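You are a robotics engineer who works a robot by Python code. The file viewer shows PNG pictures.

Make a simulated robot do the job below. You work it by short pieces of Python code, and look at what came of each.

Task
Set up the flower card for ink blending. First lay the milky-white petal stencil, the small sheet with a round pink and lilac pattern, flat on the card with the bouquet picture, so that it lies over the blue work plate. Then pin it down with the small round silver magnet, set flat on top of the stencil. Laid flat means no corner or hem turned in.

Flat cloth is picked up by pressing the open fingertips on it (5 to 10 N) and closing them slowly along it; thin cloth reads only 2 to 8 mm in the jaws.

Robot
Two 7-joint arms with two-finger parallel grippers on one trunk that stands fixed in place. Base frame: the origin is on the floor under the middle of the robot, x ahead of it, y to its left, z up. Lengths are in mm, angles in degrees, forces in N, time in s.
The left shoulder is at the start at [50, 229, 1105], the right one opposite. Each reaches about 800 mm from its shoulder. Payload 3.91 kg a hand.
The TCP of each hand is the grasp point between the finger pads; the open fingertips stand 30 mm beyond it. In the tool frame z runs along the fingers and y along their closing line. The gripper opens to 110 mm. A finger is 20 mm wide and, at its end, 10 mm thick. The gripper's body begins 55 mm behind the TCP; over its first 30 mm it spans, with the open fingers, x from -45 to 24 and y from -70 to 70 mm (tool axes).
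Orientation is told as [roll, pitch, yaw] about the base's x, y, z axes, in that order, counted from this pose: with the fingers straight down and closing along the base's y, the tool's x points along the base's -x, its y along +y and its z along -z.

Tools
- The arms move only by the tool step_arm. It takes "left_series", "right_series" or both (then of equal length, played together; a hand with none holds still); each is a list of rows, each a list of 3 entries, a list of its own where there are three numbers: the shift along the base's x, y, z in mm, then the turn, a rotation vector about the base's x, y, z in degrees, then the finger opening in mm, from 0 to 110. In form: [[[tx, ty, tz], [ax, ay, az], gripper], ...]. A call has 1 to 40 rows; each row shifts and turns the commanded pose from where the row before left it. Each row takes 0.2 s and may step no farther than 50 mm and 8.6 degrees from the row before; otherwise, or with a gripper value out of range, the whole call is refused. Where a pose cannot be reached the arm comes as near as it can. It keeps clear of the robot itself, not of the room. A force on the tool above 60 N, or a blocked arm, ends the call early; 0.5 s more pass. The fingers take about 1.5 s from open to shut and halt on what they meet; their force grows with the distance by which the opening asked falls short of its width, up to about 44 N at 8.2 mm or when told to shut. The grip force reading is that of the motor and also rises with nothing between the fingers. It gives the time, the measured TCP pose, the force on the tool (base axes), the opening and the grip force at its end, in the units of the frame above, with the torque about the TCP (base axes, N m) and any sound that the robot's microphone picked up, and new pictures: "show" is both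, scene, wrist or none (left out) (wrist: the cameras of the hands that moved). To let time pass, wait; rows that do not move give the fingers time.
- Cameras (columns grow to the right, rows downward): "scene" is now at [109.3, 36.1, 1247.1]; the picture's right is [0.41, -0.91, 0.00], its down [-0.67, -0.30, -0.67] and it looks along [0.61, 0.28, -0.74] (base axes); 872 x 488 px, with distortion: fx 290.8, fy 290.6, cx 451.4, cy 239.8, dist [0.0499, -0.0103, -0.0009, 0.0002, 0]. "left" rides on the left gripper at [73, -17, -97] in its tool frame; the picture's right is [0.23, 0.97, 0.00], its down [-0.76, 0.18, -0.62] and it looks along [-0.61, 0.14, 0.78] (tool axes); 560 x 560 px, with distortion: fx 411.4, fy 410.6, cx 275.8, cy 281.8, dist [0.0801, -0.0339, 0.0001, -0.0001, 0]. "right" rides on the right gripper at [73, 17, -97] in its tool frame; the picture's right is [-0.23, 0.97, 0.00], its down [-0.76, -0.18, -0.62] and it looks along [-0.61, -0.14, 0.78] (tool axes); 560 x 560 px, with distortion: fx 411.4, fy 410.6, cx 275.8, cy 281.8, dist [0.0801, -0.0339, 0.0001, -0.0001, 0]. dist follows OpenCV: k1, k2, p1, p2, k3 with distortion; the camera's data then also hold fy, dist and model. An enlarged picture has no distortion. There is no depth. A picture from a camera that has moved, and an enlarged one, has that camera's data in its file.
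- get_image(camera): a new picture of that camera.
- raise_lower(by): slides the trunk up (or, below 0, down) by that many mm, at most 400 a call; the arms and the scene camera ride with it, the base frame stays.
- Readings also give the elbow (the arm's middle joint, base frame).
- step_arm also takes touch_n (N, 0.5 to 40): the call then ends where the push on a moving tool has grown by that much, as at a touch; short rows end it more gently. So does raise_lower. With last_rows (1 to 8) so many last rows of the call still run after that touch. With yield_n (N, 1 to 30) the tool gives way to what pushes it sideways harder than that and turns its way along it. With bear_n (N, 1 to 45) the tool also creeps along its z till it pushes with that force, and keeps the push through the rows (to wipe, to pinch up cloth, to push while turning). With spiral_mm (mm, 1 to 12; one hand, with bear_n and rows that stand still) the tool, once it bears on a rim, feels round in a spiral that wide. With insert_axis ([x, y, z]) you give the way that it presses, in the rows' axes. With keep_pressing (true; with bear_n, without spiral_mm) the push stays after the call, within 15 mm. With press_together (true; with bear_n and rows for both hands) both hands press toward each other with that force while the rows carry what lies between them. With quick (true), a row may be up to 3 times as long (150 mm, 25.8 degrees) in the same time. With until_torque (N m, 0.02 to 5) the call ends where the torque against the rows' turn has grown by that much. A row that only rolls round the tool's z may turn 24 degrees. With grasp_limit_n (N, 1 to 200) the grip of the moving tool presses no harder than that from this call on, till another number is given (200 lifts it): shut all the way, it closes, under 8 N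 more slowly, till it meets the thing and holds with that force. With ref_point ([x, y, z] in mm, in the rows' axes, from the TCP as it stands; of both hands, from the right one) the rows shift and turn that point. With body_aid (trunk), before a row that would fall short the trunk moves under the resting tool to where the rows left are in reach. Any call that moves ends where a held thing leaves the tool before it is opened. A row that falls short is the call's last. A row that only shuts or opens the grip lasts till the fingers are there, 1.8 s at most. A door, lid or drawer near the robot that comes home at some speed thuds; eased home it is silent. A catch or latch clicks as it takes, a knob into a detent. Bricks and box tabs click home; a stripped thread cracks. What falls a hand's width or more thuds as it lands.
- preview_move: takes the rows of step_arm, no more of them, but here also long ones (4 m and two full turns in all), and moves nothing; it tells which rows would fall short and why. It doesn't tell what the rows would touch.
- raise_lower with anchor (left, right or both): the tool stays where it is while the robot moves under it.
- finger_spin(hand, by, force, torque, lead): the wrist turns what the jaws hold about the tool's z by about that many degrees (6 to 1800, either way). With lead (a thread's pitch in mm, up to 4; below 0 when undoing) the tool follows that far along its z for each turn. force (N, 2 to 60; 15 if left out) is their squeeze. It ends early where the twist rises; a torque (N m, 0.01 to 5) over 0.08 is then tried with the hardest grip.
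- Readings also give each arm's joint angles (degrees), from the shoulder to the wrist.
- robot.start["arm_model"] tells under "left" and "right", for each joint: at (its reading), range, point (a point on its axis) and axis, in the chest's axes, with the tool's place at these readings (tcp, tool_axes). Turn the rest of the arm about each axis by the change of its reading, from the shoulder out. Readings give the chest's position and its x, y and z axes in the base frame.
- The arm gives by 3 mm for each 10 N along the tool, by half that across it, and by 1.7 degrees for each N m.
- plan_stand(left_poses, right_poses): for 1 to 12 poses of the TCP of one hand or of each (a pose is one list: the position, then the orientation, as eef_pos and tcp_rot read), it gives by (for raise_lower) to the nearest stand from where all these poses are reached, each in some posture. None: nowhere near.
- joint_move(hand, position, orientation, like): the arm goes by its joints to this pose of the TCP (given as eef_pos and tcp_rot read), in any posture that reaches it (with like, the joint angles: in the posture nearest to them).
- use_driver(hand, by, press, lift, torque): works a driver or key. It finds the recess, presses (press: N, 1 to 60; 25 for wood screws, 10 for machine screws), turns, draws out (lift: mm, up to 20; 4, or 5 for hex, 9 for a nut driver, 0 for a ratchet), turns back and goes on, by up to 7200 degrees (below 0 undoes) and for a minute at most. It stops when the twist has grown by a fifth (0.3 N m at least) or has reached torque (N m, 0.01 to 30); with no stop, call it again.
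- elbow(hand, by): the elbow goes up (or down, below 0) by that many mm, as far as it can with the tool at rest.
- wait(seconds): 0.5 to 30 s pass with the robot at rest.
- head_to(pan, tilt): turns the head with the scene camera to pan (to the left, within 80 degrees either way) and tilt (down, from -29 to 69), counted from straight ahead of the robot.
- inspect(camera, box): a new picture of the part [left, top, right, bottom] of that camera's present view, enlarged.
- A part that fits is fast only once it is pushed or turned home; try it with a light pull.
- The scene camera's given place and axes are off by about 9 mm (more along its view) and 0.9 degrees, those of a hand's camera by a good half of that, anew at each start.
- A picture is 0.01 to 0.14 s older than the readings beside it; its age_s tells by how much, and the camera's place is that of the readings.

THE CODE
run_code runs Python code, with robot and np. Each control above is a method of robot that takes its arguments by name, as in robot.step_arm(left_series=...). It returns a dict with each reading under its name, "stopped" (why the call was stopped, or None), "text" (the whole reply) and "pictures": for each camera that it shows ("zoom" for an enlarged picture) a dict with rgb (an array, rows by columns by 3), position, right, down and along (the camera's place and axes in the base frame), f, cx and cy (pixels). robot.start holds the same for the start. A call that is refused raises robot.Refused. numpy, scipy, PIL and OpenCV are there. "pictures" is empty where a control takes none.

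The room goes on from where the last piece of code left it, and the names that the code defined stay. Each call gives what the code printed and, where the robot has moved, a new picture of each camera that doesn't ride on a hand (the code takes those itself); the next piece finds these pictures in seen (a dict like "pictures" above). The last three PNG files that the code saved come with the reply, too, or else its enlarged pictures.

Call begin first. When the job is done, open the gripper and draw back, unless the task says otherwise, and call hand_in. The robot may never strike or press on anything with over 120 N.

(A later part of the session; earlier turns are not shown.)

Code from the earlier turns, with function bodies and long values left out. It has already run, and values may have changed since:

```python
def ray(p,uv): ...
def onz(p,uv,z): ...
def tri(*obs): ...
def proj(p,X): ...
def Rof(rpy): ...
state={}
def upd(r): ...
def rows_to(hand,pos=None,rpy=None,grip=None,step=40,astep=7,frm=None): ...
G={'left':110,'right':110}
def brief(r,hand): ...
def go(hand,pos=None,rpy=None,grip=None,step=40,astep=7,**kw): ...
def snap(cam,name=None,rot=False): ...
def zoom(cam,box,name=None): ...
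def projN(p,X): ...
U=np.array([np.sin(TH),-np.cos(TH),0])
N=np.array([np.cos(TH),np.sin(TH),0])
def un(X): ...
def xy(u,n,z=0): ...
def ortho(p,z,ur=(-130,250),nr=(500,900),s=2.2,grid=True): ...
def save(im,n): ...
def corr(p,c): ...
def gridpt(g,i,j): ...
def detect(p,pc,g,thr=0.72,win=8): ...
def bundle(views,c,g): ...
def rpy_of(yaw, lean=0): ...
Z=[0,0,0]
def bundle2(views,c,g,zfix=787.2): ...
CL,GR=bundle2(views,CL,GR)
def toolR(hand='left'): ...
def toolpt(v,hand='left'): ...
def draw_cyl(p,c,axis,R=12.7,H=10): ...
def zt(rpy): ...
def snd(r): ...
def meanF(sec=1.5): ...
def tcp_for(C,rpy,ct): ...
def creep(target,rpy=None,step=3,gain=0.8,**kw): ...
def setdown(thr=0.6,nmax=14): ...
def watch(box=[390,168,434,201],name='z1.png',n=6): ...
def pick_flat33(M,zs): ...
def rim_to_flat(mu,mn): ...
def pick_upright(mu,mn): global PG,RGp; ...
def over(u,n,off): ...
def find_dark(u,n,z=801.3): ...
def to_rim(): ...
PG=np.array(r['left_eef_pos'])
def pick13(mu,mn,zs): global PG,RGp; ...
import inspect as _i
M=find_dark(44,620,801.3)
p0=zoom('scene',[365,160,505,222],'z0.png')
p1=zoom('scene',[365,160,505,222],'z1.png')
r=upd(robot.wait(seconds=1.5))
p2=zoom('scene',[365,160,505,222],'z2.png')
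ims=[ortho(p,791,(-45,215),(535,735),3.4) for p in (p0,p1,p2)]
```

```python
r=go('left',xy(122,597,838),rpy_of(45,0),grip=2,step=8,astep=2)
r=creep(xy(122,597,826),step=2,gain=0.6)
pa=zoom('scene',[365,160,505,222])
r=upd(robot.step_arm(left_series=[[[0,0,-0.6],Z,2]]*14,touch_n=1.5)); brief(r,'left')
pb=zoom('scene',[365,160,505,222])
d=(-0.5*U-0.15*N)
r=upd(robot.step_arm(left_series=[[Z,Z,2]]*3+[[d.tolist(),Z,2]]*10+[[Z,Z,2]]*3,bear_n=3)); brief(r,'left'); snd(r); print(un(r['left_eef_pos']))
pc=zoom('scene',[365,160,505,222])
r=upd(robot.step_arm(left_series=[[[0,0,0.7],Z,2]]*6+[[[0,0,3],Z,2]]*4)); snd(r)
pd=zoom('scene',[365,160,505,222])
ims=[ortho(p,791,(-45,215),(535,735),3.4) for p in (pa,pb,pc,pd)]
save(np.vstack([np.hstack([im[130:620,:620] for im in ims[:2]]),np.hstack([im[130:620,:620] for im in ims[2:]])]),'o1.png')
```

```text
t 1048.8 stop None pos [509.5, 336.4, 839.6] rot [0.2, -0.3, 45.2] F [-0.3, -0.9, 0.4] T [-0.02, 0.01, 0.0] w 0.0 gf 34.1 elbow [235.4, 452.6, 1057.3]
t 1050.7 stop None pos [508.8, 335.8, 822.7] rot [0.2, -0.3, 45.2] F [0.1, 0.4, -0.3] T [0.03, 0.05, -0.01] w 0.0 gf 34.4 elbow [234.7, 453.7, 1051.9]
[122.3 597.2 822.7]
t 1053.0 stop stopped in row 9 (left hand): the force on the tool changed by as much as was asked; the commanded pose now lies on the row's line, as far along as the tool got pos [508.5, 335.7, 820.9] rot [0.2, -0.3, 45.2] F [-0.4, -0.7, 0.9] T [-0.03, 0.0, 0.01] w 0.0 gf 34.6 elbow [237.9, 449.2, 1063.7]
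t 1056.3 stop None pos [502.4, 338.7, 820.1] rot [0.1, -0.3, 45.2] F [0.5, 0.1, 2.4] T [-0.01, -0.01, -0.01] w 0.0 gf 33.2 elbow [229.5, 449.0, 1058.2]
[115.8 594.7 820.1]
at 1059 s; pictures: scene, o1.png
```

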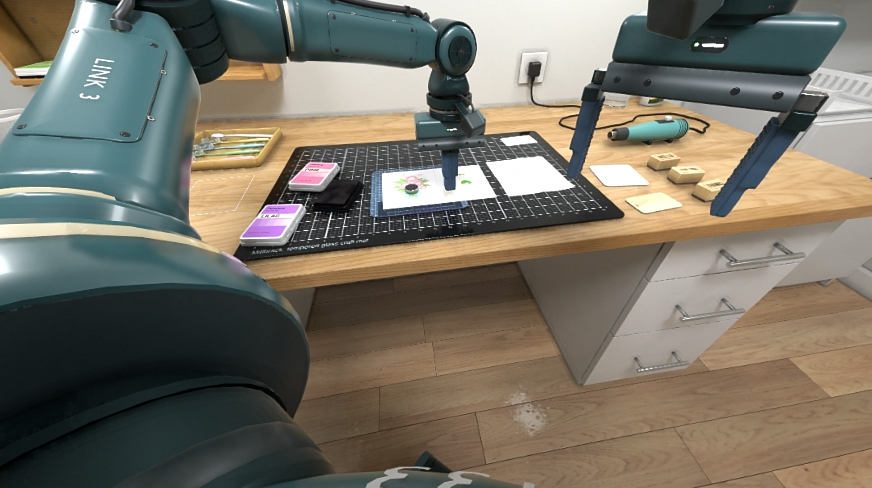

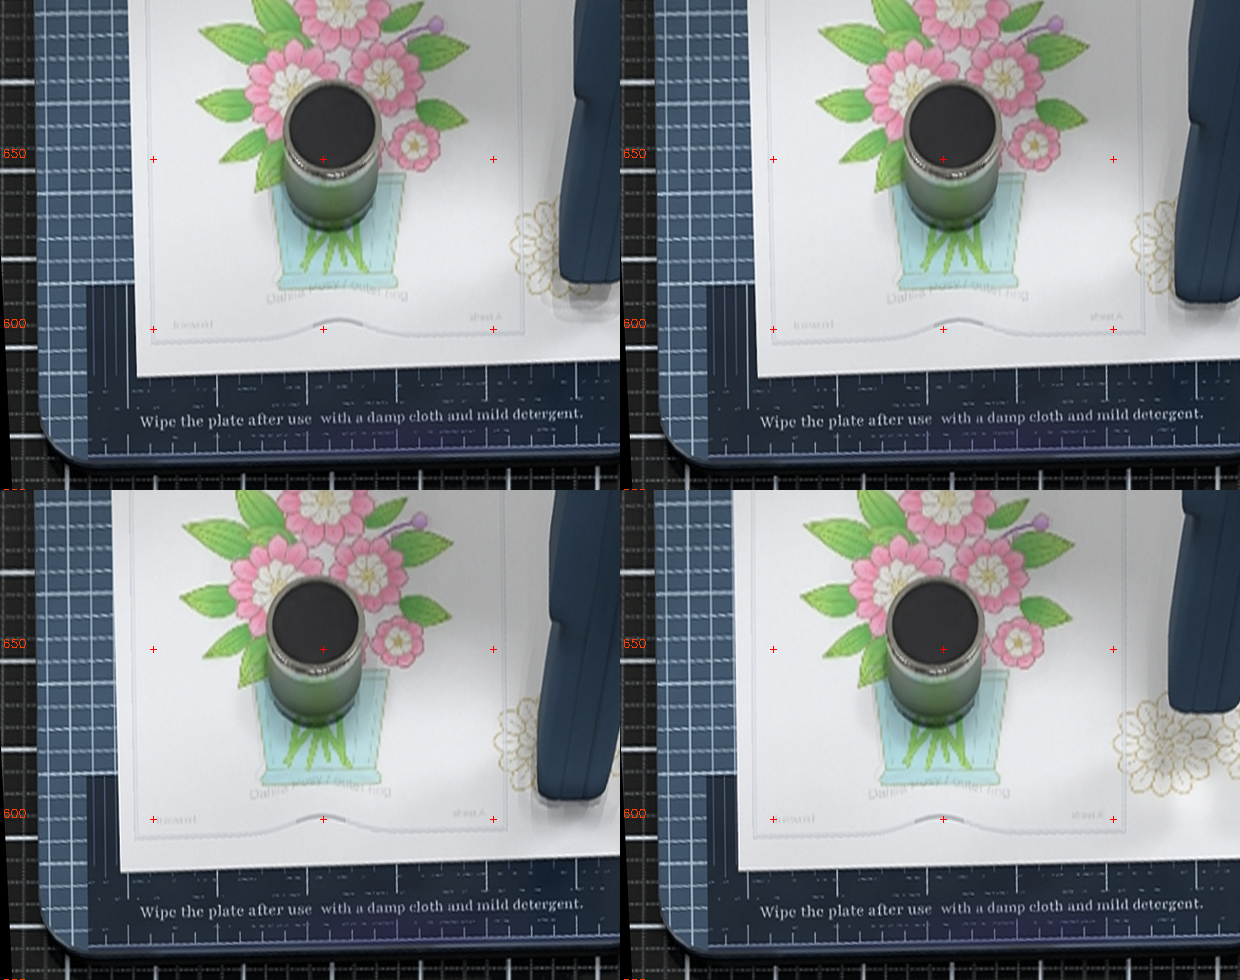

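```python
r=go('left',xy(100,610,850),rpy_of(45,8),grip=50,step=8,astep=3)
r=go('left',xy(46,617,848),rpy_of(45,13),grip=50,step=8,astep=3)
M=find_dark(46,620,801.3); print(M)
```

```text
t 1059.9 stop None pos [499.5, 362.4, 850.7] rot [-0.3, -7.7, 45.2] F [0.0, 0.0, -0.4] T [0.0, 0.01, 0.03] w 49.9 gf 0.0 elbow [207.4, 466.5, 1071.6]
t 1061.7 stop None pos [470.1, 402.9, 847.3] rot [0.1, -13.1, 44.7] F [0.9, 0.0, 0.4] T [0.03, 0.01, 0.0] w 49.9 gf 0.1 elbow [167.8, 493.3, 1058.9]
area dia 23.18417631828018
[ 46.1 618.7]
at 1062 s; pictures: scene, o1.png
```

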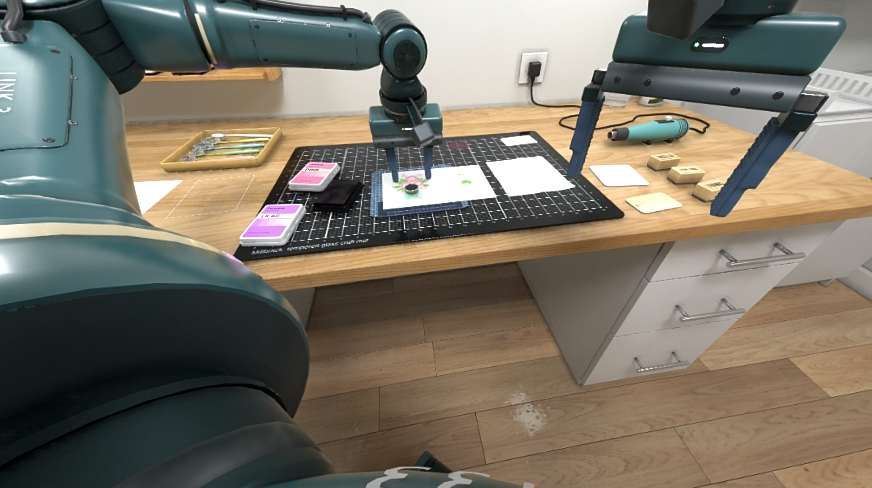

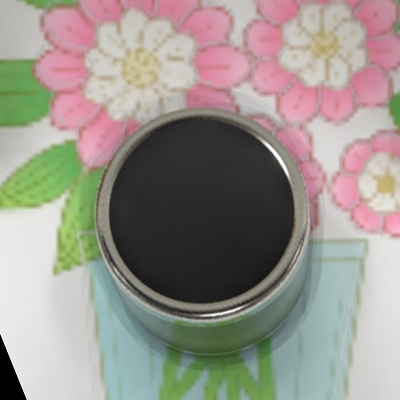

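```python
pick_flat33(M,791.9)
Lk=snap('left','l.png')
zoom('scene',[365,140,505,222],'z1.png')
```

```text
t 1063.5 stop None pos [463.4, 398.6, 852.0] rot [0.0, -32.8, 45.0] F [0.0, 0.4, 0.3] T [0.0, -0.01, 0.0] w 49.9 gf 0.0 elbow [151.7, 500.6, 1056.3]
t 1065.6 stop None pos [462.2, 398.5, 829.1] rot [-0.2, -33.1, 45.1] F [-0.9, -0.4, -0.7] T [0.0, 0.03, -0.02] w 49.9 gf 0.1 elbow [152.2, 499.4, 1052.1]
[ 45.  608.6 829.1]
t 1067.8 stop None pos [461.4, 398.4, 826.2] rot [-0.1, -33.0, 45.2] F [1.0, -0.4, 0.0] T [-0.02, -0.02, 0.01] w 49.9 gf 0.0 elbow [155.3, 499.1, 1050.9]
[ 44.5 608.  826.2]
t 1070.4 stop None pos [461.7, 399.5, 825.2] rot [-0.1, -33.0, 45.2] F [-0.4, 1.6, 0.4] T [0.01, -0.04, 0.01] w 25.7 gf 17.4 elbow [156.7, 502.2, 1049.8]
t 1071.9 stop None pos [462.1, 397.4, 841.2] rot [-0.1, -33.0, 45.2] F [0.3, 0.4, -0.2] T [0.0, 0.01, 0.0] w 25.7 gf 17.4 elbow [152.2, 498.4, 1057.7]
at 1072 s; pictures: scene, l.png, z1.png
```

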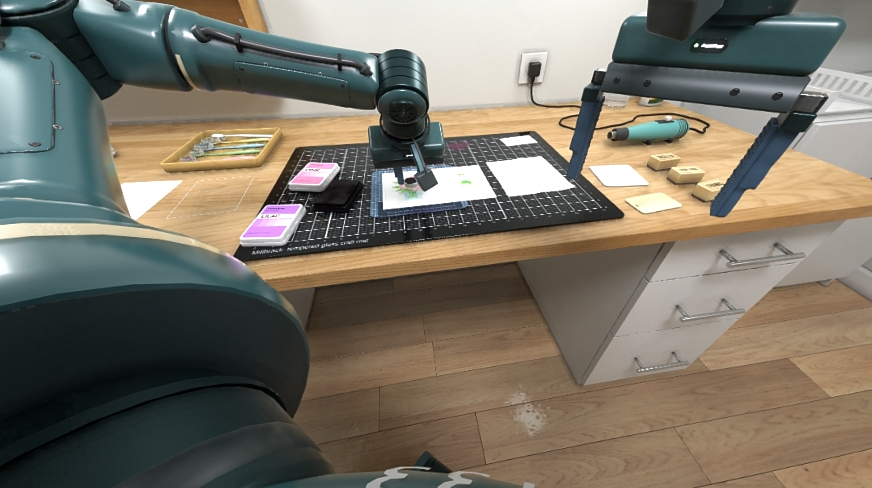

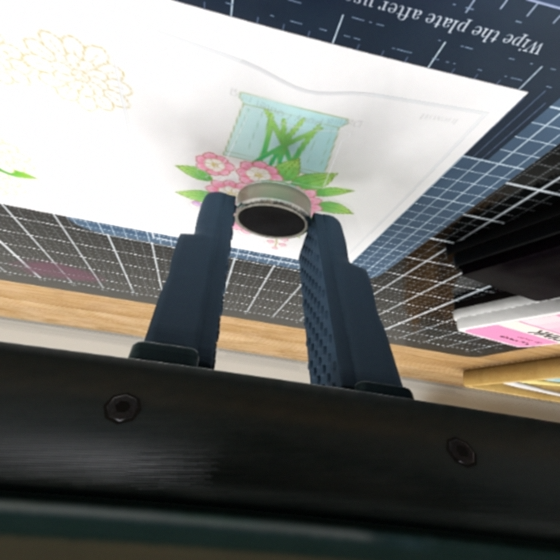

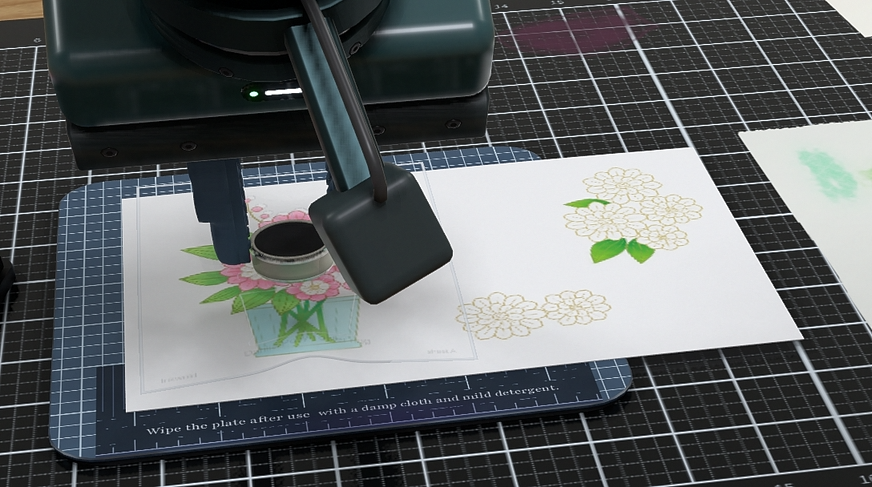

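```python
r=go('left',xy(-5,770,838),rpy_of(45,33),step=8); snd(r)
assert r['left_width']>24 and not r['stopped']
r=creep(xy(-5,770,827),step=2,gain=0.5)
print(setdown(0.6,18))
r=upd(robot.step_arm(left_series=[[Z,Z,w] for w in (20,24,30,34,40,46,50,50)])); snd(r); G['left']=50
r=upd(robot.step_arm(left_series=[[[0,0,4],Z,50]]*5)); snd(r)
r=go('left',xy(-4,776,845),rpy_of(45,13),step=6,astep=3)
M=find_dark(-4,780,797.2); print(M)
```

```text
t 1076.8 stop None pos [542.5, 548.0, 838.8] rot [-0.1, -33.0, 45.2] F [0.1, -0.1, -0.8] T [-0.02, -0.01, 0.0] w 25.7 gf 17.0 elbow [173.0, 499.8, 1044.6]
t 1078.5 stop None pos [540.7, 548.4, 826.4] rot [-0.1, -33.0, 45.2] F [0.6, 0.4, 0.6] T [0.01, -0.01, -0.02] w 25.7 gf 17.3 elbow [170.2, 499.7, 1032.1]
[ -5.4 770.1 826.4]
[ -5.5 768.6 824.8] [0.26, 0.15, -0.42]
[ -5.9 769.9 824.8] [-0.24, 0.08, 0.0]
[ -5.7 769.8 823.9] [0.07, 0.02, -0.19]
[ -5.7 769.8 823.9] [0.04, -0.02, -0.26]
[ -5.2 770.2 823.1] [0.15, -0.09, -0.27]
[ -5.2 770.2 823.1] [-0.12, 0.01, -0.31]
[ -6.9 770.9 821.6] [0.06, -0.24, -0.16]
[ -5.3 769.5 821.8] [-0.06, -0.03, -0.14]
[ -4.6 769.7 820.3] [0.3, 0.09, 0.85]
True
t 1097.8 stop None pos [546.7, 551.7, 846.3] rot [0.0, -12.8, 44.8] F [-0.6, -0.4, 0.1] T [0.01, 0.01, 0.0] w 49.9 gf 0.0 elbow [221.4, 472.3, 1039.9]
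area dia 15.910246289346357
[ -4.2 774.6]
at 1098 s; pictures: scene, o1.png
```

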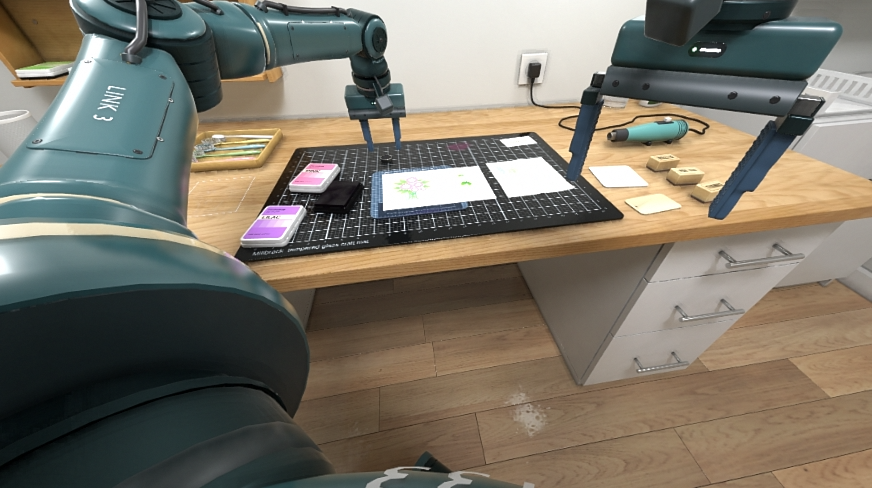

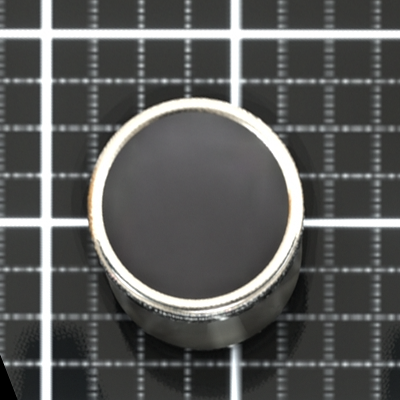

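```python
def pick_flat33(M,zs):
    RA=rpy_of(45,33); s,c=np.sin(np.radians(33)),np.cos(np.radians(33))
    nT=M[1]-(30*s-9*c)-1.5; zT=zs+30*c+9*s
    r=go('left',xy(M[0]-1,nT,zT+28),RA,grip=50,step=8,astep=3)
    r=creep(xy(M[0]-1,nT,zT+9),step=3,gain=0.7)
    r=creep(xy(M[0]-1,nT,zT+1.2),step=0.8,gain=0.5,touch_n=2.0)
    for k in range(8):
        if state['left_eef_pos'][2]<zT+1.6: break
        r=upd(robot.step_arm(left_series=[[[0,0,-0.35],Z,50]]*2)); F=meanF(0.6); print(un(state['left_eef_pos']),F.round(2))
        if F[2]>0.8: break
    r=upd(robot.step_arm(left_series=[[Z,Z,w] for w in (45,40,35,31,28,25,21,15,15)],grasp_limit_n=20)); brief(r,'left'); snd(r); G['left']=15
    print('gripped at',un(r['left_eef_pos']),'wanted',nT,zT)
    r=upd(robot.step_arm(left_series=[[[0,0,2.5],Z,15]]*6)); brief(r,'left'); snd(r)
    assert r['left_width']>24
pick_flat33(np.array([-4.5,779.5]),787.2)
Lk=snap('left','l.png')
```

```text
t 1099.7 stop None pos [539.2, 547.5, 844.1] rot [0.3, -32.8, 44.9] F [0.2, -0.1, -0.4] T [0.01, 0.03, -0.03] w 49.9 gf 0.0 elbow [168.0, 501.5, 1041.2]
t 1101.4 stop None pos [538.6, 547.0, 825.9] rot [0.2, -32.9, 44.9] F [0.6, 0.9, 0.6] T [0.03, 0.0, -0.01] w 49.9 gf 0.1 elbow [172.5, 501.0, 1038.6]
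[ -5.9 767.6 825.9]
t 1104.0 stop None pos [540.4, 547.7, 820.4] rot [0.1, -32.9, 45.0] F [-0.6, -0.6, 0.3] T [0.02, 0.01, 0.02] w 49.9 gf 0.0 elbow [175.7, 501.7, 1037.9]
[ -5.2 769.4 820.4]
[ -4.9 769.  819.2] [-0.5  0.1 -0.1]
[ -4.9 769.  819.2] [ 0.1  0.3 -0.2]
[ -4.4 768.2 817.6] [-0.1  0.2 -0.3]
t 1110.5 stop None pos [540.1, 546.3, 817.7] rot [0.1, -32.9, 45.0] F [-0.6, 0.1, 0.3] T [0.0, 0.02, -0.01] w 26.1 gf 17.4 elbow [175.7, 501.7, 1037.9]
gripped at [ -4.4 768.2 817.7] wanted 769.208864061058 817.261868353498
t 1112.0 stop None pos [540.2, 546.9, 832.7] rot [0.0, -32.9, 45.0] F [0.5, 0.2, 0.2] T [0.02, 0.01, -0.01] w 26.1 gf 17.3 elbow [171.5, 496.2, 1039.7]
at 1112 s; pictures: scene, l.png
```

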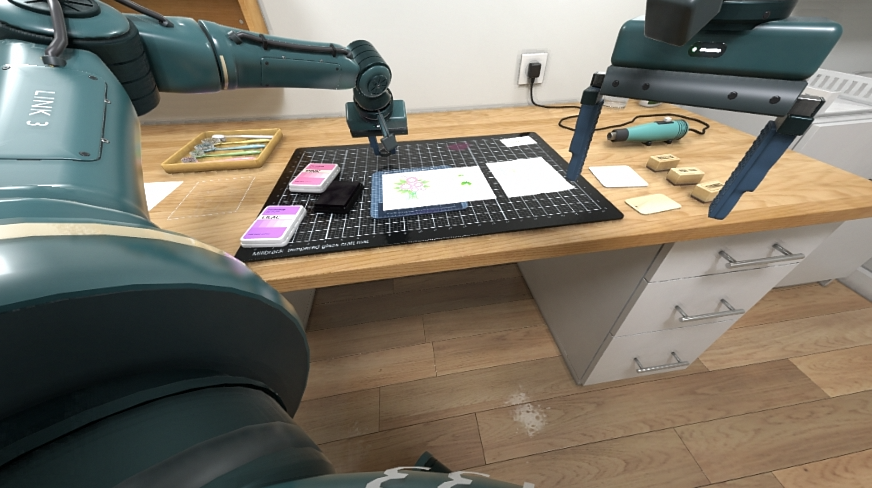

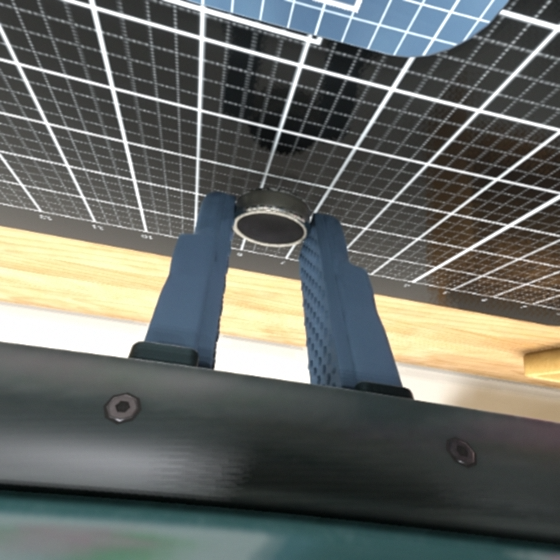

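```python
to_rim()
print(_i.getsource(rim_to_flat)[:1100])
```

```text
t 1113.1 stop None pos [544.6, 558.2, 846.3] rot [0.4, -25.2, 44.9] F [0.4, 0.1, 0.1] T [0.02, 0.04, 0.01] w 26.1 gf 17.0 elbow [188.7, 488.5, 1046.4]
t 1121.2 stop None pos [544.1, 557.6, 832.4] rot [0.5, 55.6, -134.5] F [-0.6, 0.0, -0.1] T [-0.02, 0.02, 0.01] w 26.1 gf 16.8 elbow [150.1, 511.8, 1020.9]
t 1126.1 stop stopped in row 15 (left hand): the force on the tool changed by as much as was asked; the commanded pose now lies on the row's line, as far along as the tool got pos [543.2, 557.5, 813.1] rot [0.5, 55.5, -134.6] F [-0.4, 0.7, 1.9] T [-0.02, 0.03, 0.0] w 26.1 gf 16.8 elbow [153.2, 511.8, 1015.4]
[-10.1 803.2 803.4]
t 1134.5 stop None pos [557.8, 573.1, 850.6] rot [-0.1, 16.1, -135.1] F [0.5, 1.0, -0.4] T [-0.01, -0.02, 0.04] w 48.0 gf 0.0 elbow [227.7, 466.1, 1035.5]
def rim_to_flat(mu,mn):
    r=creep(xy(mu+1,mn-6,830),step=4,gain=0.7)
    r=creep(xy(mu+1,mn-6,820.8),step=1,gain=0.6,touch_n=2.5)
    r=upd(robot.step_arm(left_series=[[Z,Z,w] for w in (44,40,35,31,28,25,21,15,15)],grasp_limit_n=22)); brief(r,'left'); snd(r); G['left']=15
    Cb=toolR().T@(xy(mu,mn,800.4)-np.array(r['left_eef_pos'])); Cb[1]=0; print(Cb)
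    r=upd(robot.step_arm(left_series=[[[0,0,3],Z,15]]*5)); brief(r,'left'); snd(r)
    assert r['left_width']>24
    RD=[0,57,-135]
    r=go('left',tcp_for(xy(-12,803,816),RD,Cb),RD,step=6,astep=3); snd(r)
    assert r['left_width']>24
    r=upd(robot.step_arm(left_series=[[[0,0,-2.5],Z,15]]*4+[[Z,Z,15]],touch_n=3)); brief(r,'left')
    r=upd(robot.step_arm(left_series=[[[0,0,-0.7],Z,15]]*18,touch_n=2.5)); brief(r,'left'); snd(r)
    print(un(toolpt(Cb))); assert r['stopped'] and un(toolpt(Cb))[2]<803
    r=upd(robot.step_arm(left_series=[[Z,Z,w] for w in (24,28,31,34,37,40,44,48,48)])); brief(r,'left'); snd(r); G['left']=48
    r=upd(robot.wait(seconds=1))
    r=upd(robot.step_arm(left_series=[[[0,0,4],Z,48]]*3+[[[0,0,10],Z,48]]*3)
at 1134 s; pictures: scene, o1.png
```

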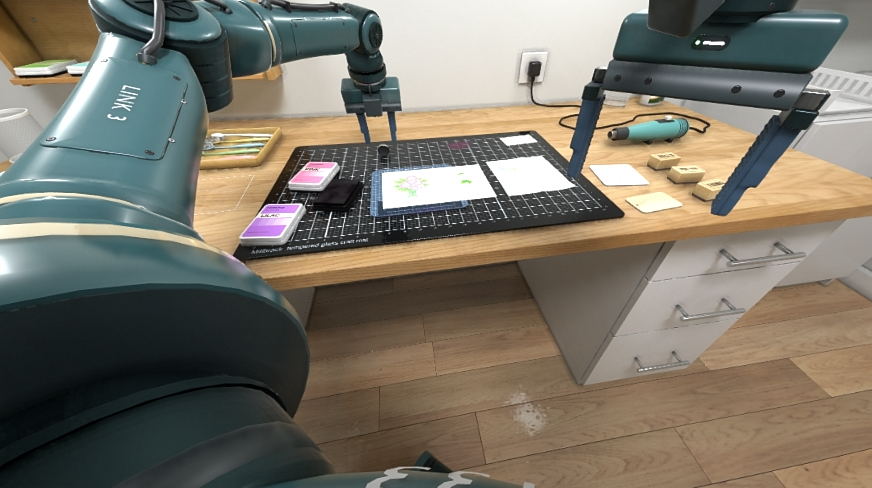

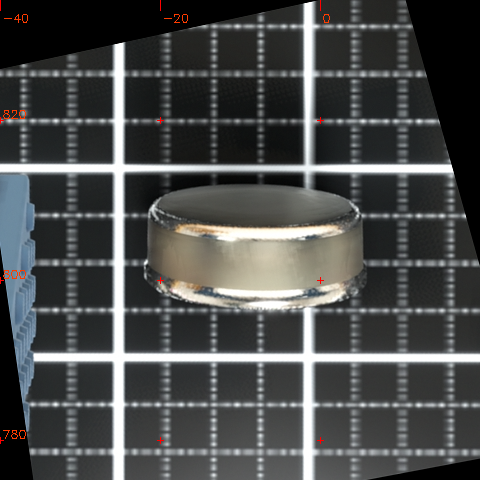

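```python
rim_to_flat(-8.3,804.5)
```

```text
t 1136.2 stop None pos [557.1, 571.7, 830.5] rot [-0.1, 16.2, -135.1] F [-0.2, -0.1, -0.7] T [0.0, 0.02, 0.06] w 48.0 gf 0.1 elbow [228.5, 468.5, 1029.8]
[-10.3 798.2 830.5]
t 1138.8 stop None pos [558.5, 569.8, 820.1] rot [-0.1, 16.2, -135.1] F [0.9, -0.6, -0.3] T [0.0, -0.01, 0.0] w 48.0 gf 0.0 elbow [228.2, 469.7, 1026.3]
[ -8.  797.8 820.1]
t 1141.4 stop None pos [558.5, 569.9, 820.2] rot [-0.1, 16.2, -135.1] F [0.5, 0.0, -0.2] T [-0.02, -0.04, -0.01] w 25.7 gf 19.1 elbow [228.2, 469.7, 1026.3]
[ 0.8  0.  20.9]
t 1142.8 stop None pos [560.0, 569.8, 835.3] rot [-0.1, 16.2, -135.1] F [-0.1, 0.1, 0.1] T [0.01, 0.02, 0.02] w 25.7 gf 19.0 elbow [228.9, 467.2, 1032.3]
t 1145.9 stop None pos [545.4, 564.7, 826.3] rot [0.1, 57.1, -135.0] F [0.6, 0.5, -0.5] T [0.0, -0.02, -0.03] w 25.7 gf 18.4 elbow [156.1, 511.4, 1022.3]
t 1147.0 stop None pos [545.1, 564.2, 816.9] rot [0.1, 56.9, -134.9] F [0.6, 0.0, -1.1] T [0.0, 0.03, 0.0] w 25.7 gf 19.2 elbow [155.8, 511.1, 1020.9]
t 1149.7 stop stopped in row 11 (left hand): the force on the tool changed by as much as was asked; the commanded pose now lies on the row's line, as far along as the tool got pos [545.3, 564.7, 810.3] rot [0.1, 56.9, -134.9] F [-0.2, -0.5, 1.3] T [-0.02, -0.03, 0.0] w 25.7 gf 19.5 elbow [154.6, 507.8, 1018.6]
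[-13.7 802.8 799.6]
t 1151.9 stop None pos [545.6, 564.3, 810.1] rot [0.1, 56.9, -134.9] F [-0.2, 0.6, -0.9] T [0.01, 0.0, -0.01] w 48.3 gf 0.1 elbow [153.9, 512.1, 1019.3]
t 1156.5 stop None pos [541.3, 554.8, 869.6] rot [0.1, 19.7, -135.3] F [0.2, -0.8, -0.6] T [0.02, 0.0, -0.02] w 48.3 gf 0.1 elbow [198.5, 480.7, 1053.6]
t 1161.3 stop None pos [551.7, 568.6, 848.4] rot [0.0, -12.8, 45.1] F [-0.5, 0.6, 1.2] T [-0.01, 0.03, 0.03] w 48.3 gf 0.1 elbow [236.2, 452.2, 1050.5]
at 1161 s; pictures: scene, o1.png
```

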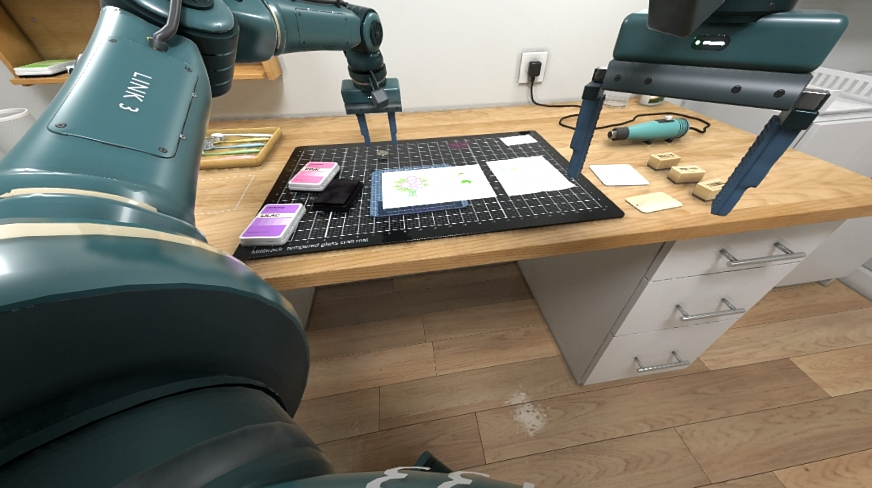

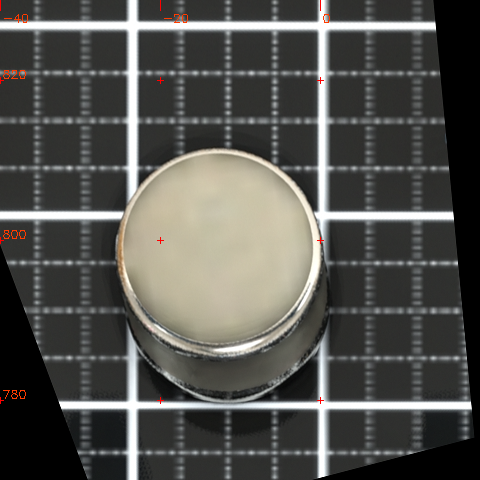

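```python
MU=np.array([-12.7,798.7])
def survey(u=55,n=745,z=900,name='o1.png',ur=(-50,170),nr=(640,760),s=4.5):
    r=go('left',xy(u,n,z),rpy_of(45,13),grip=90,step=12)
    Lk=snap('left')
    im=ortho(corr(Lk,CL),791,ur,nr,s); save(im,name); return Lk
Lk=survey()
ps=zoom('scene',[365,155,505,222],'z1.png')
```

```text
t 1163.4 stop None pos [567.2, 486.7, 901.3] rot [0.0, -12.8, 45.1] F [-0.1, -0.1, 0.0] T [0.0, 0.02, 0.01] w 90.0 gf 0.1 elbow [235.5, 429.8, 1087.9]
at 1163 s; pictures: scene, o1.png, z1.png
```

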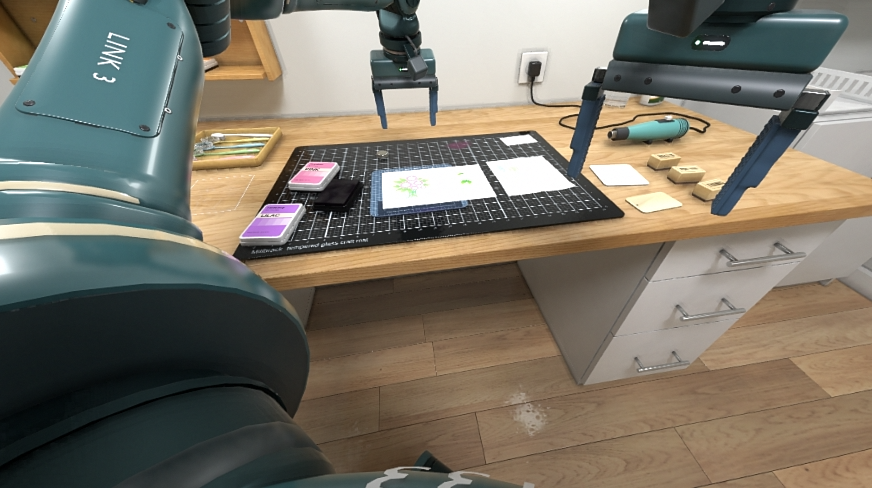

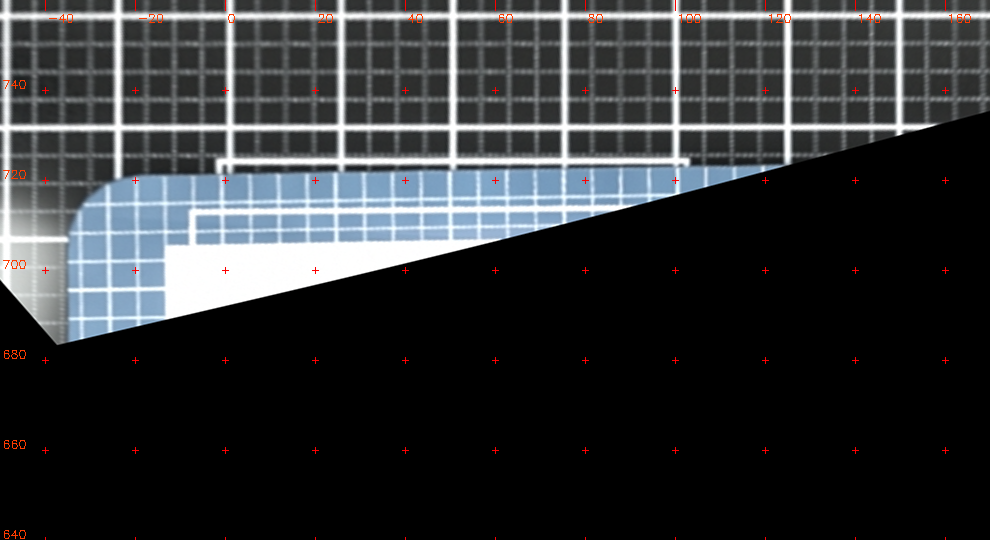

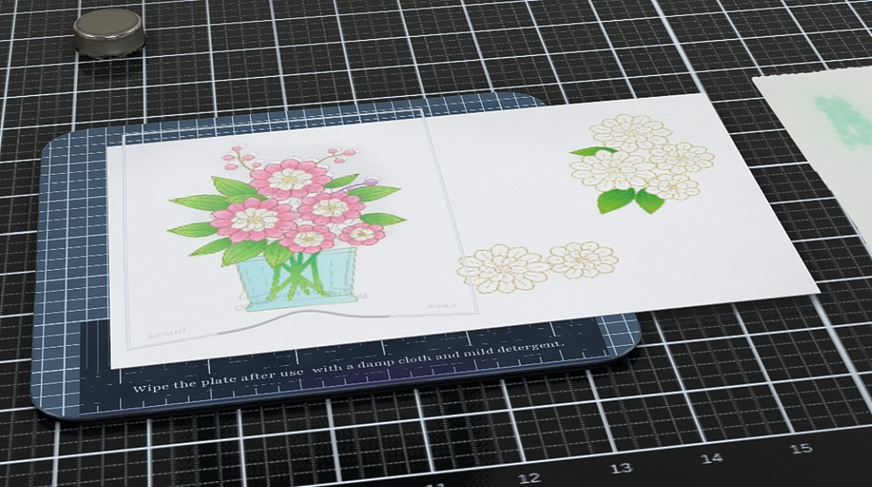

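```python
a=zoom('scene',[430,122,560,200],'z1.png')
b=zoom('scene',[130,150,300,245],'z2.png')
c=zoom('scene',[570,140,720,225],'z3.png')
```

```text
at 1163 s; pictures: z1.png, z2.png, z3.png
```

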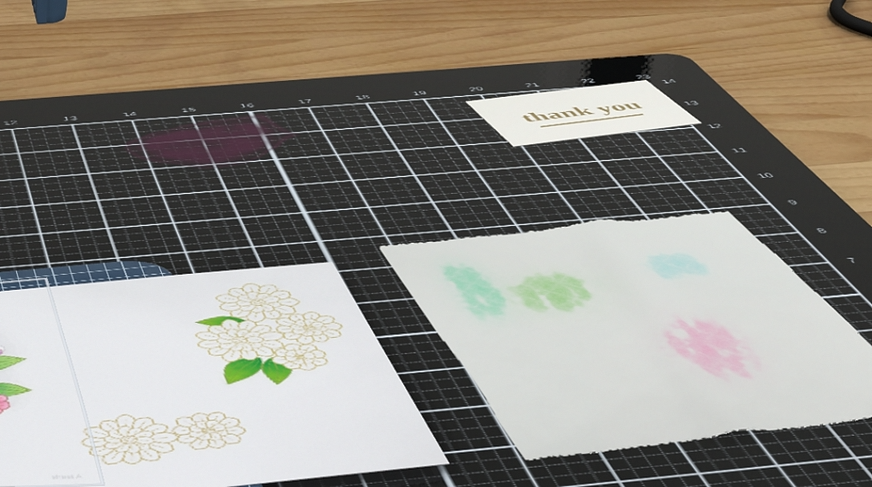

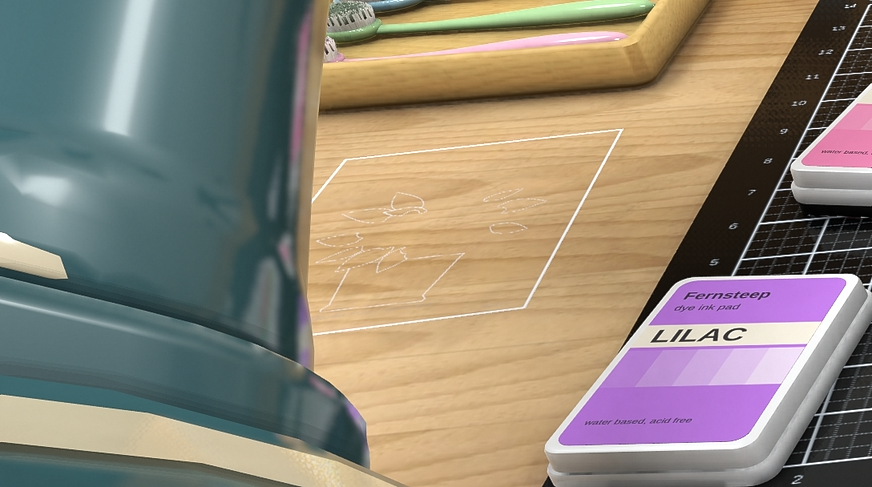

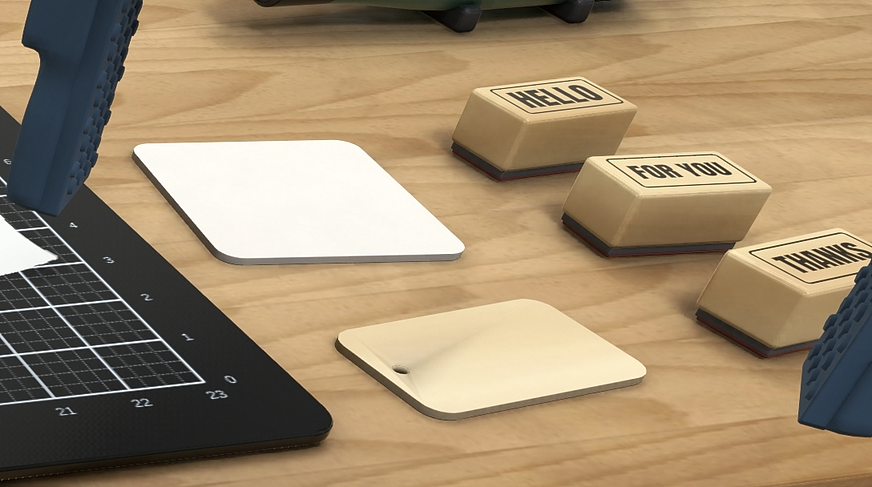

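```python
def slide(u,n,du,dn,bear=3):
    r=go('left',xy(u,n,845),rpy_of(45,0),grip=2,step=12,astep=3)
    r=creep(xy(u,n,827),step=2,gain=0.6)
    r=upd(robot.step_arm(left_series=[[[0,0,-0.6],Z,2]]*18,touch_n=1.5)); brief(r,'left')
    p0=un(r['left_eef_pos'])
    k=int(np.ceil(np.hypot(du,dn)/0.6)); d=(du*U+dn*N)/k
    r=upd(robot.step_arm(left_series=[[Z,Z,2]]*3+[[d.tolist(),Z,2]]*k+[[Z,Z,2]]*3,bear_n=bear)); brief(r,'left'); snd(r); print(p0,un(r['left_eef_pos']))
    r=upd(robot.step_arm(left_series=[[[0,0,0.7],Z,2]]*6+[[[0,0,4],Z,2]]*5)); snd(r)
slide(116,632,-2,-10)
Lk=survey(60,680,900,nr=(620,750))
ps=zoom('scene',[365,155,505,222],'z1.png')
```

```text
t 1166.3 stop None pos [528.1, 365.6, 844.2] rot [0.1, -0.5, 44.7] F [-1.2, -0.4, 0.0] T [0.01, 0.05, 0.03] w 22.1 gf 0.0 elbow [235.7, 426.5, 1093.4]
t 1168.7 stop None pos [529.1, 366.5, 825.6] rot [0.1, -0.5, 44.7] F [0.3, -0.6, 0.0] T [0.01, -0.02, 0.0] w 0.4 gf 0.1 elbow [240.1, 427.6, 1085.0]
[115.  633.3 825.6]
t 1171.7 stop stopped in row 12 (left hand): the force on the tool changed by as much as was asked; the commanded pose now lies on the row's line, as far along as the tool got pos [528.7, 365.4, 821.1] rot [0.1, -0.5, 44.8] F [0.1, -0.4, 0.5] T [0.01, 0.0, -0.01] w 0.4 gf 0.1 elbow [243.3, 425.4, 1084.0]
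t 1176.4 stop None pos [519.4, 363.2, 821.0] rot [0.1, -0.6, 44.8] F [0.0, 0.1, 2.0] T [0.02, 0.03, -0.01] w 0.4 gf 0.1 elbow [235.8, 431.5, 1087.9]
[115.5 632.2 821.1] [110.5 624.1 821. ]
t 1180.9 stop None pos [521.8, 438.4, 899.4] rot [-0.2, -12.7, 45.1] F [-0.4, 0.2, -0.6] T [0.0, 0.01, 0.03] w 90.4 gf 0.0 elbow [195.6, 449.8, 1109.7]
at 1181 s; pictures: scene, o1.png, z1.png
```

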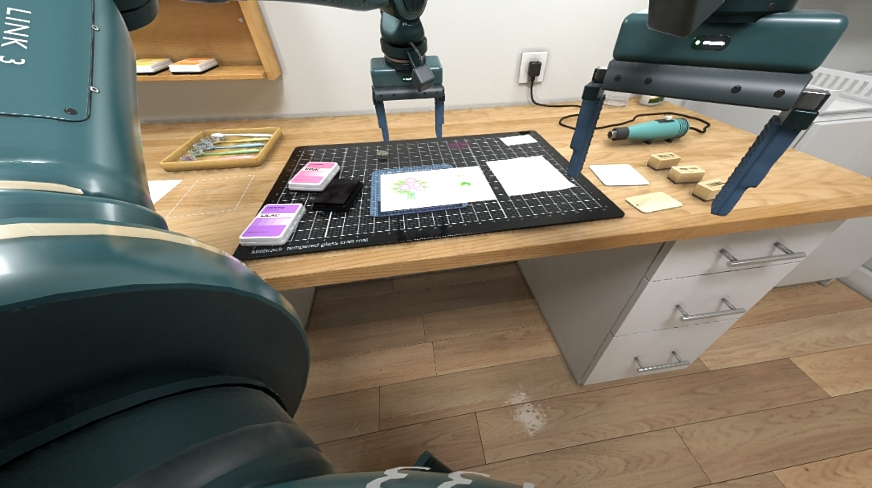

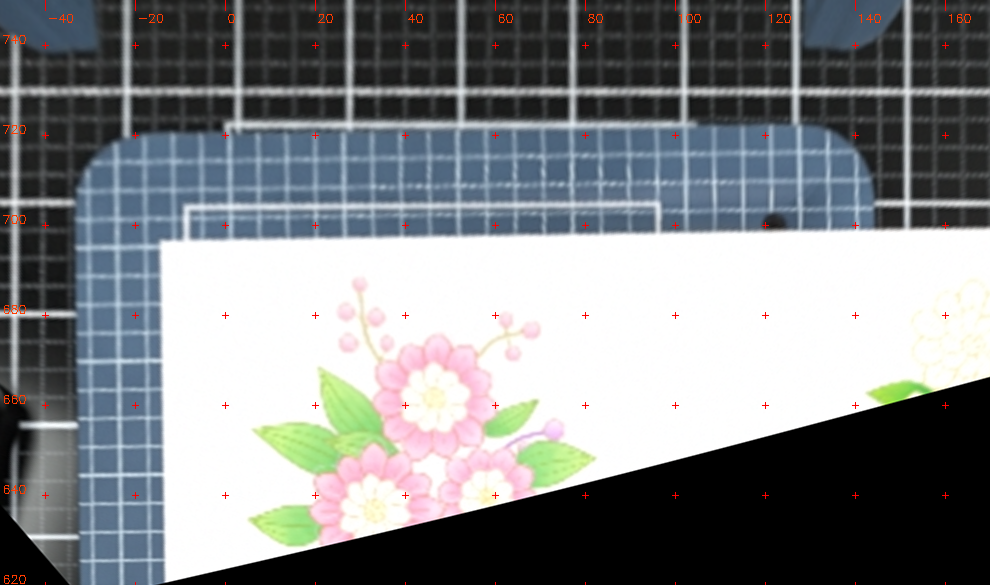

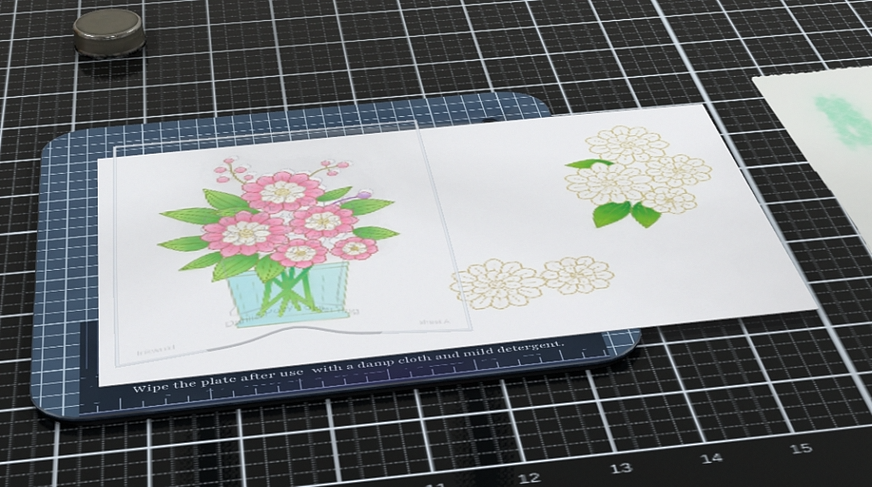

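```python
r=go('left',xy(-12,793,860),rpy_of(45,13),grip=48,step=12)
off=pick_upright(MU[0],MU[1]); print(off,un(PG))
over(113,714.5,off)
print(setdown(0.6,20))
Lk=snap('left'); q=proj(corr(Lk,CL),xy(113,714,795))
Zk=zoom('left',[q[0]-90,q[1]-90,q[0]+90,q[1]+90])
save(ortho(corr(Zk,CL),800,(80,146),(684,745),8),'o1.png')
```

```text
t 1183.9 stop None pos [552.4, 569.4, 860.0] rot [-0.5, -13.4, 45.1] F [-0.1, -0.4, 0.7] T [-0.05, -0.03, -0.03] w 48.3 gf 0.0 elbow [232.1, 452.1, 1057.1]
t 1185.4 stop None pos [553.4, 570.7, 838.8] rot [0.2, -13.0, 45.0] F [0.4, -0.5, 0.7] T [0.03, 0.0, -0.02] w 48.3 gf 0.0 elbow [235.7, 454.9, 1049.1]
t 1186.7 stop None pos [551.1, 571.0, 825.7] rot [0.2, -13.0, 45.0] F [0.2, -0.3, 0.2] T [-0.02, -0.04, -0.02] w 48.3 gf 0.1 elbow [235.2, 458.0, 1043.4]
[-14.1 793.4 825.7]
t 1188.5 stop None pos [551.5, 570.5, 821.3] rot [0.2, -13.0, 45.0] F [-0.1, 1.0, -0.3] T [0.01, 0.0, -0.03] w 48.3 gf 0.1 elbow [235.0, 460.0, 1041.8]
[-13.4 793.4 821.3]
t 1191.3 stop None pos [552.5, 570.9, 820.5] rot [0.2, -13.0, 45.0] F [0.6, 0.5, 0.4] T [0.01, 0.01, -0.01] w 25.8 gf 15.2 elbow [236.5, 457.4, 1040.2]
t 1192.9 stop None pos [551.6, 570.3, 845.5] rot [0.2, -13.0, 45.0] F [-0.5, 0.7, -0.4] T [-0.02, -0.01, 0.0] w 25.8 gf 15.4 elbow [233.8, 453.3, 1050.0]
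[1.  4.3] [-13.  794.4 820.5]
t 1195.8 stop None pos [582.8, 424.2, 844.4] rot [0.3, -13.0, 45.0] F [0.3, 0.4, -0.3] T [0.01, 0.02, -0.04] w 25.8 gf 15.4 elbow [259.1, 416.3, 1080.8]
t 1196.9 stop None pos [583.3, 424.3, 836.7] rot [0.2, -13.0, 45.0] F [0.0, 0.4, -0.1] T [0.02, 0.0, 0.05] w 25.8 gf 15.3 elbow [256.5, 415.2, 1079.1]
[112.4 712.5 836.7]
t 1198.6 stop None pos [578.6, 422.9, 827.3] rot [0.2, -13.0, 45.0] F [0.1, 0.3, 0.5] T [0.04, 0.02, 0.01] w 25.8 gf 15.2 elbow [257.5, 419.2, 1075.7]
[110.1 708.2 827.3]
[110.2 708.1 827.3] [0.24, -0.18, -0.18]
[110.5 708.4 826.6] [0.12, -0.05, -0.16]
[112.1 710.3 827.1] [-0.2, 0.16, -0.1]
[109.8 710.4 825.3] [0.09, 0.18, -1.93]
[110.  709.9 824.3] [-0.14, 0.08, -1.53]
[110.  709.9 824.3] [0.24, -0.06, -1.3]
[110.  709.9 824.3] [-0.03, 0.03, -1.36]
[110.  709.9 824.3] [0.14, 0.07, -0.13]
[110.5 709.6 823.5] [-0.43, 0.83, 3.79]
True
at 1213 s; pictures: scene, o1.png
```

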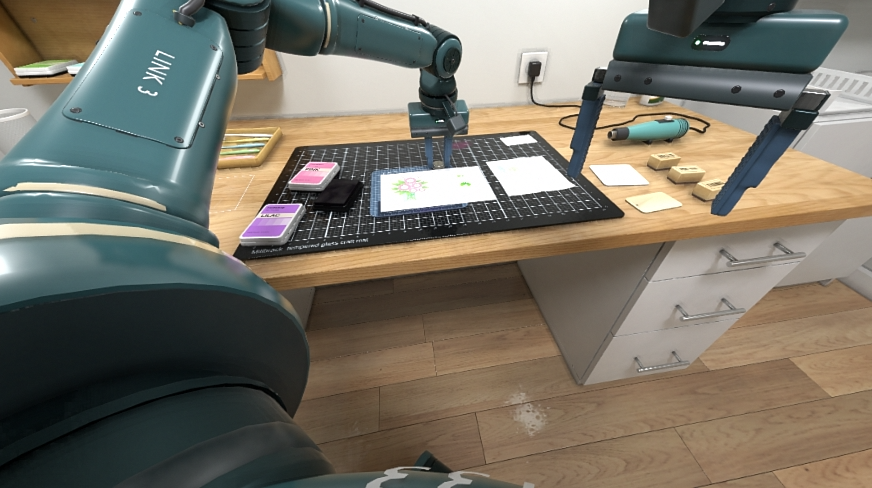

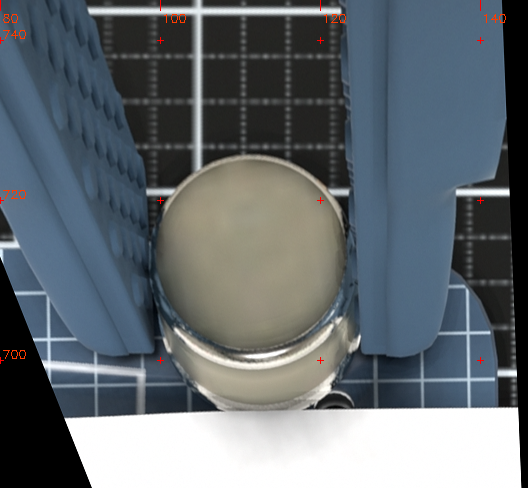

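```python
r=upd(robot.step_arm(left_series=[[[0,0,0.35],Z,15]]*2)); print(meanF(1.0), un(state['left_eef_pos']))
r=upd(robot.step_arm(left_series=[[Z,Z,w] for w in (20,24,30,30,30)])); snd(r); G['left']=30; brief(r,'left')
watch([420,150,460,180])
```

```text
[0.4 0.5 2.2] [110.5 709.6 823.5]
t 1215.7 stop None pos [579.5, 422.8, 822.5] rot [0.4, -12.8, 45.0] F [-0.3, 0.3, -0.2] T [0.01, 0.0, -0.03] w 31.4 gf 0.0 elbow [258.7, 415.9, 1074.7]
at 1219 s; pictures: scene, z1.png
```

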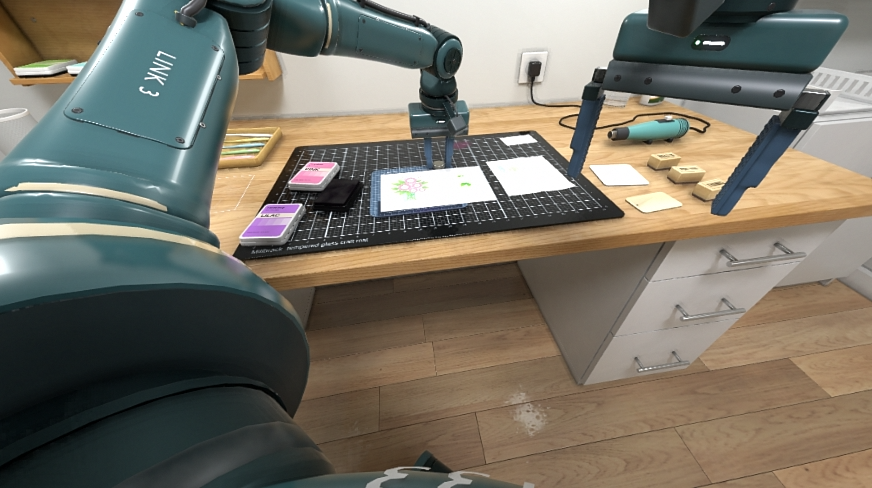

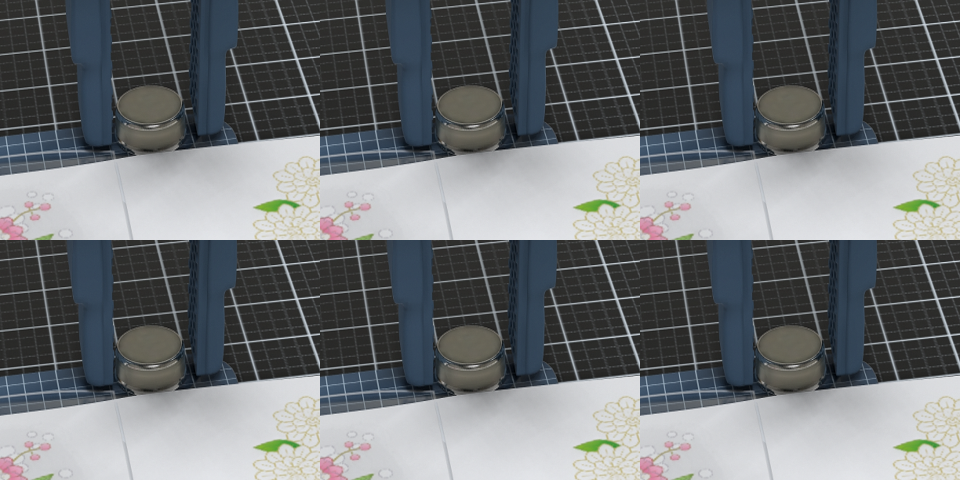

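```python
r=upd(robot.step_arm(left_series=[[Z,Z,w] for w in (34,40,46,50,50)])); snd(r); G['left']=50
r=upd(robot.step_arm(left_series=[[[0,0,4],Z,50]]*6)); snd(r)
r=upd(robot.wait(seconds=2)); snd(r)
Lk=snap('left','l.png'); q=proj(corr(Lk,CL),xy(111,713,795))
Zk=zoom('left',[q[0]-90,q[1]-90,q[0]+90,q[1]+90])
save(ortho(corr(Zk,CL),800,(80,146),(684,745),8),'o1.png')
ps=zoom('scene',[365,155,505,222],'z1.png')
```

```text
at 1224 s; pictures: scene, l.png, o1.png, z1.png
```

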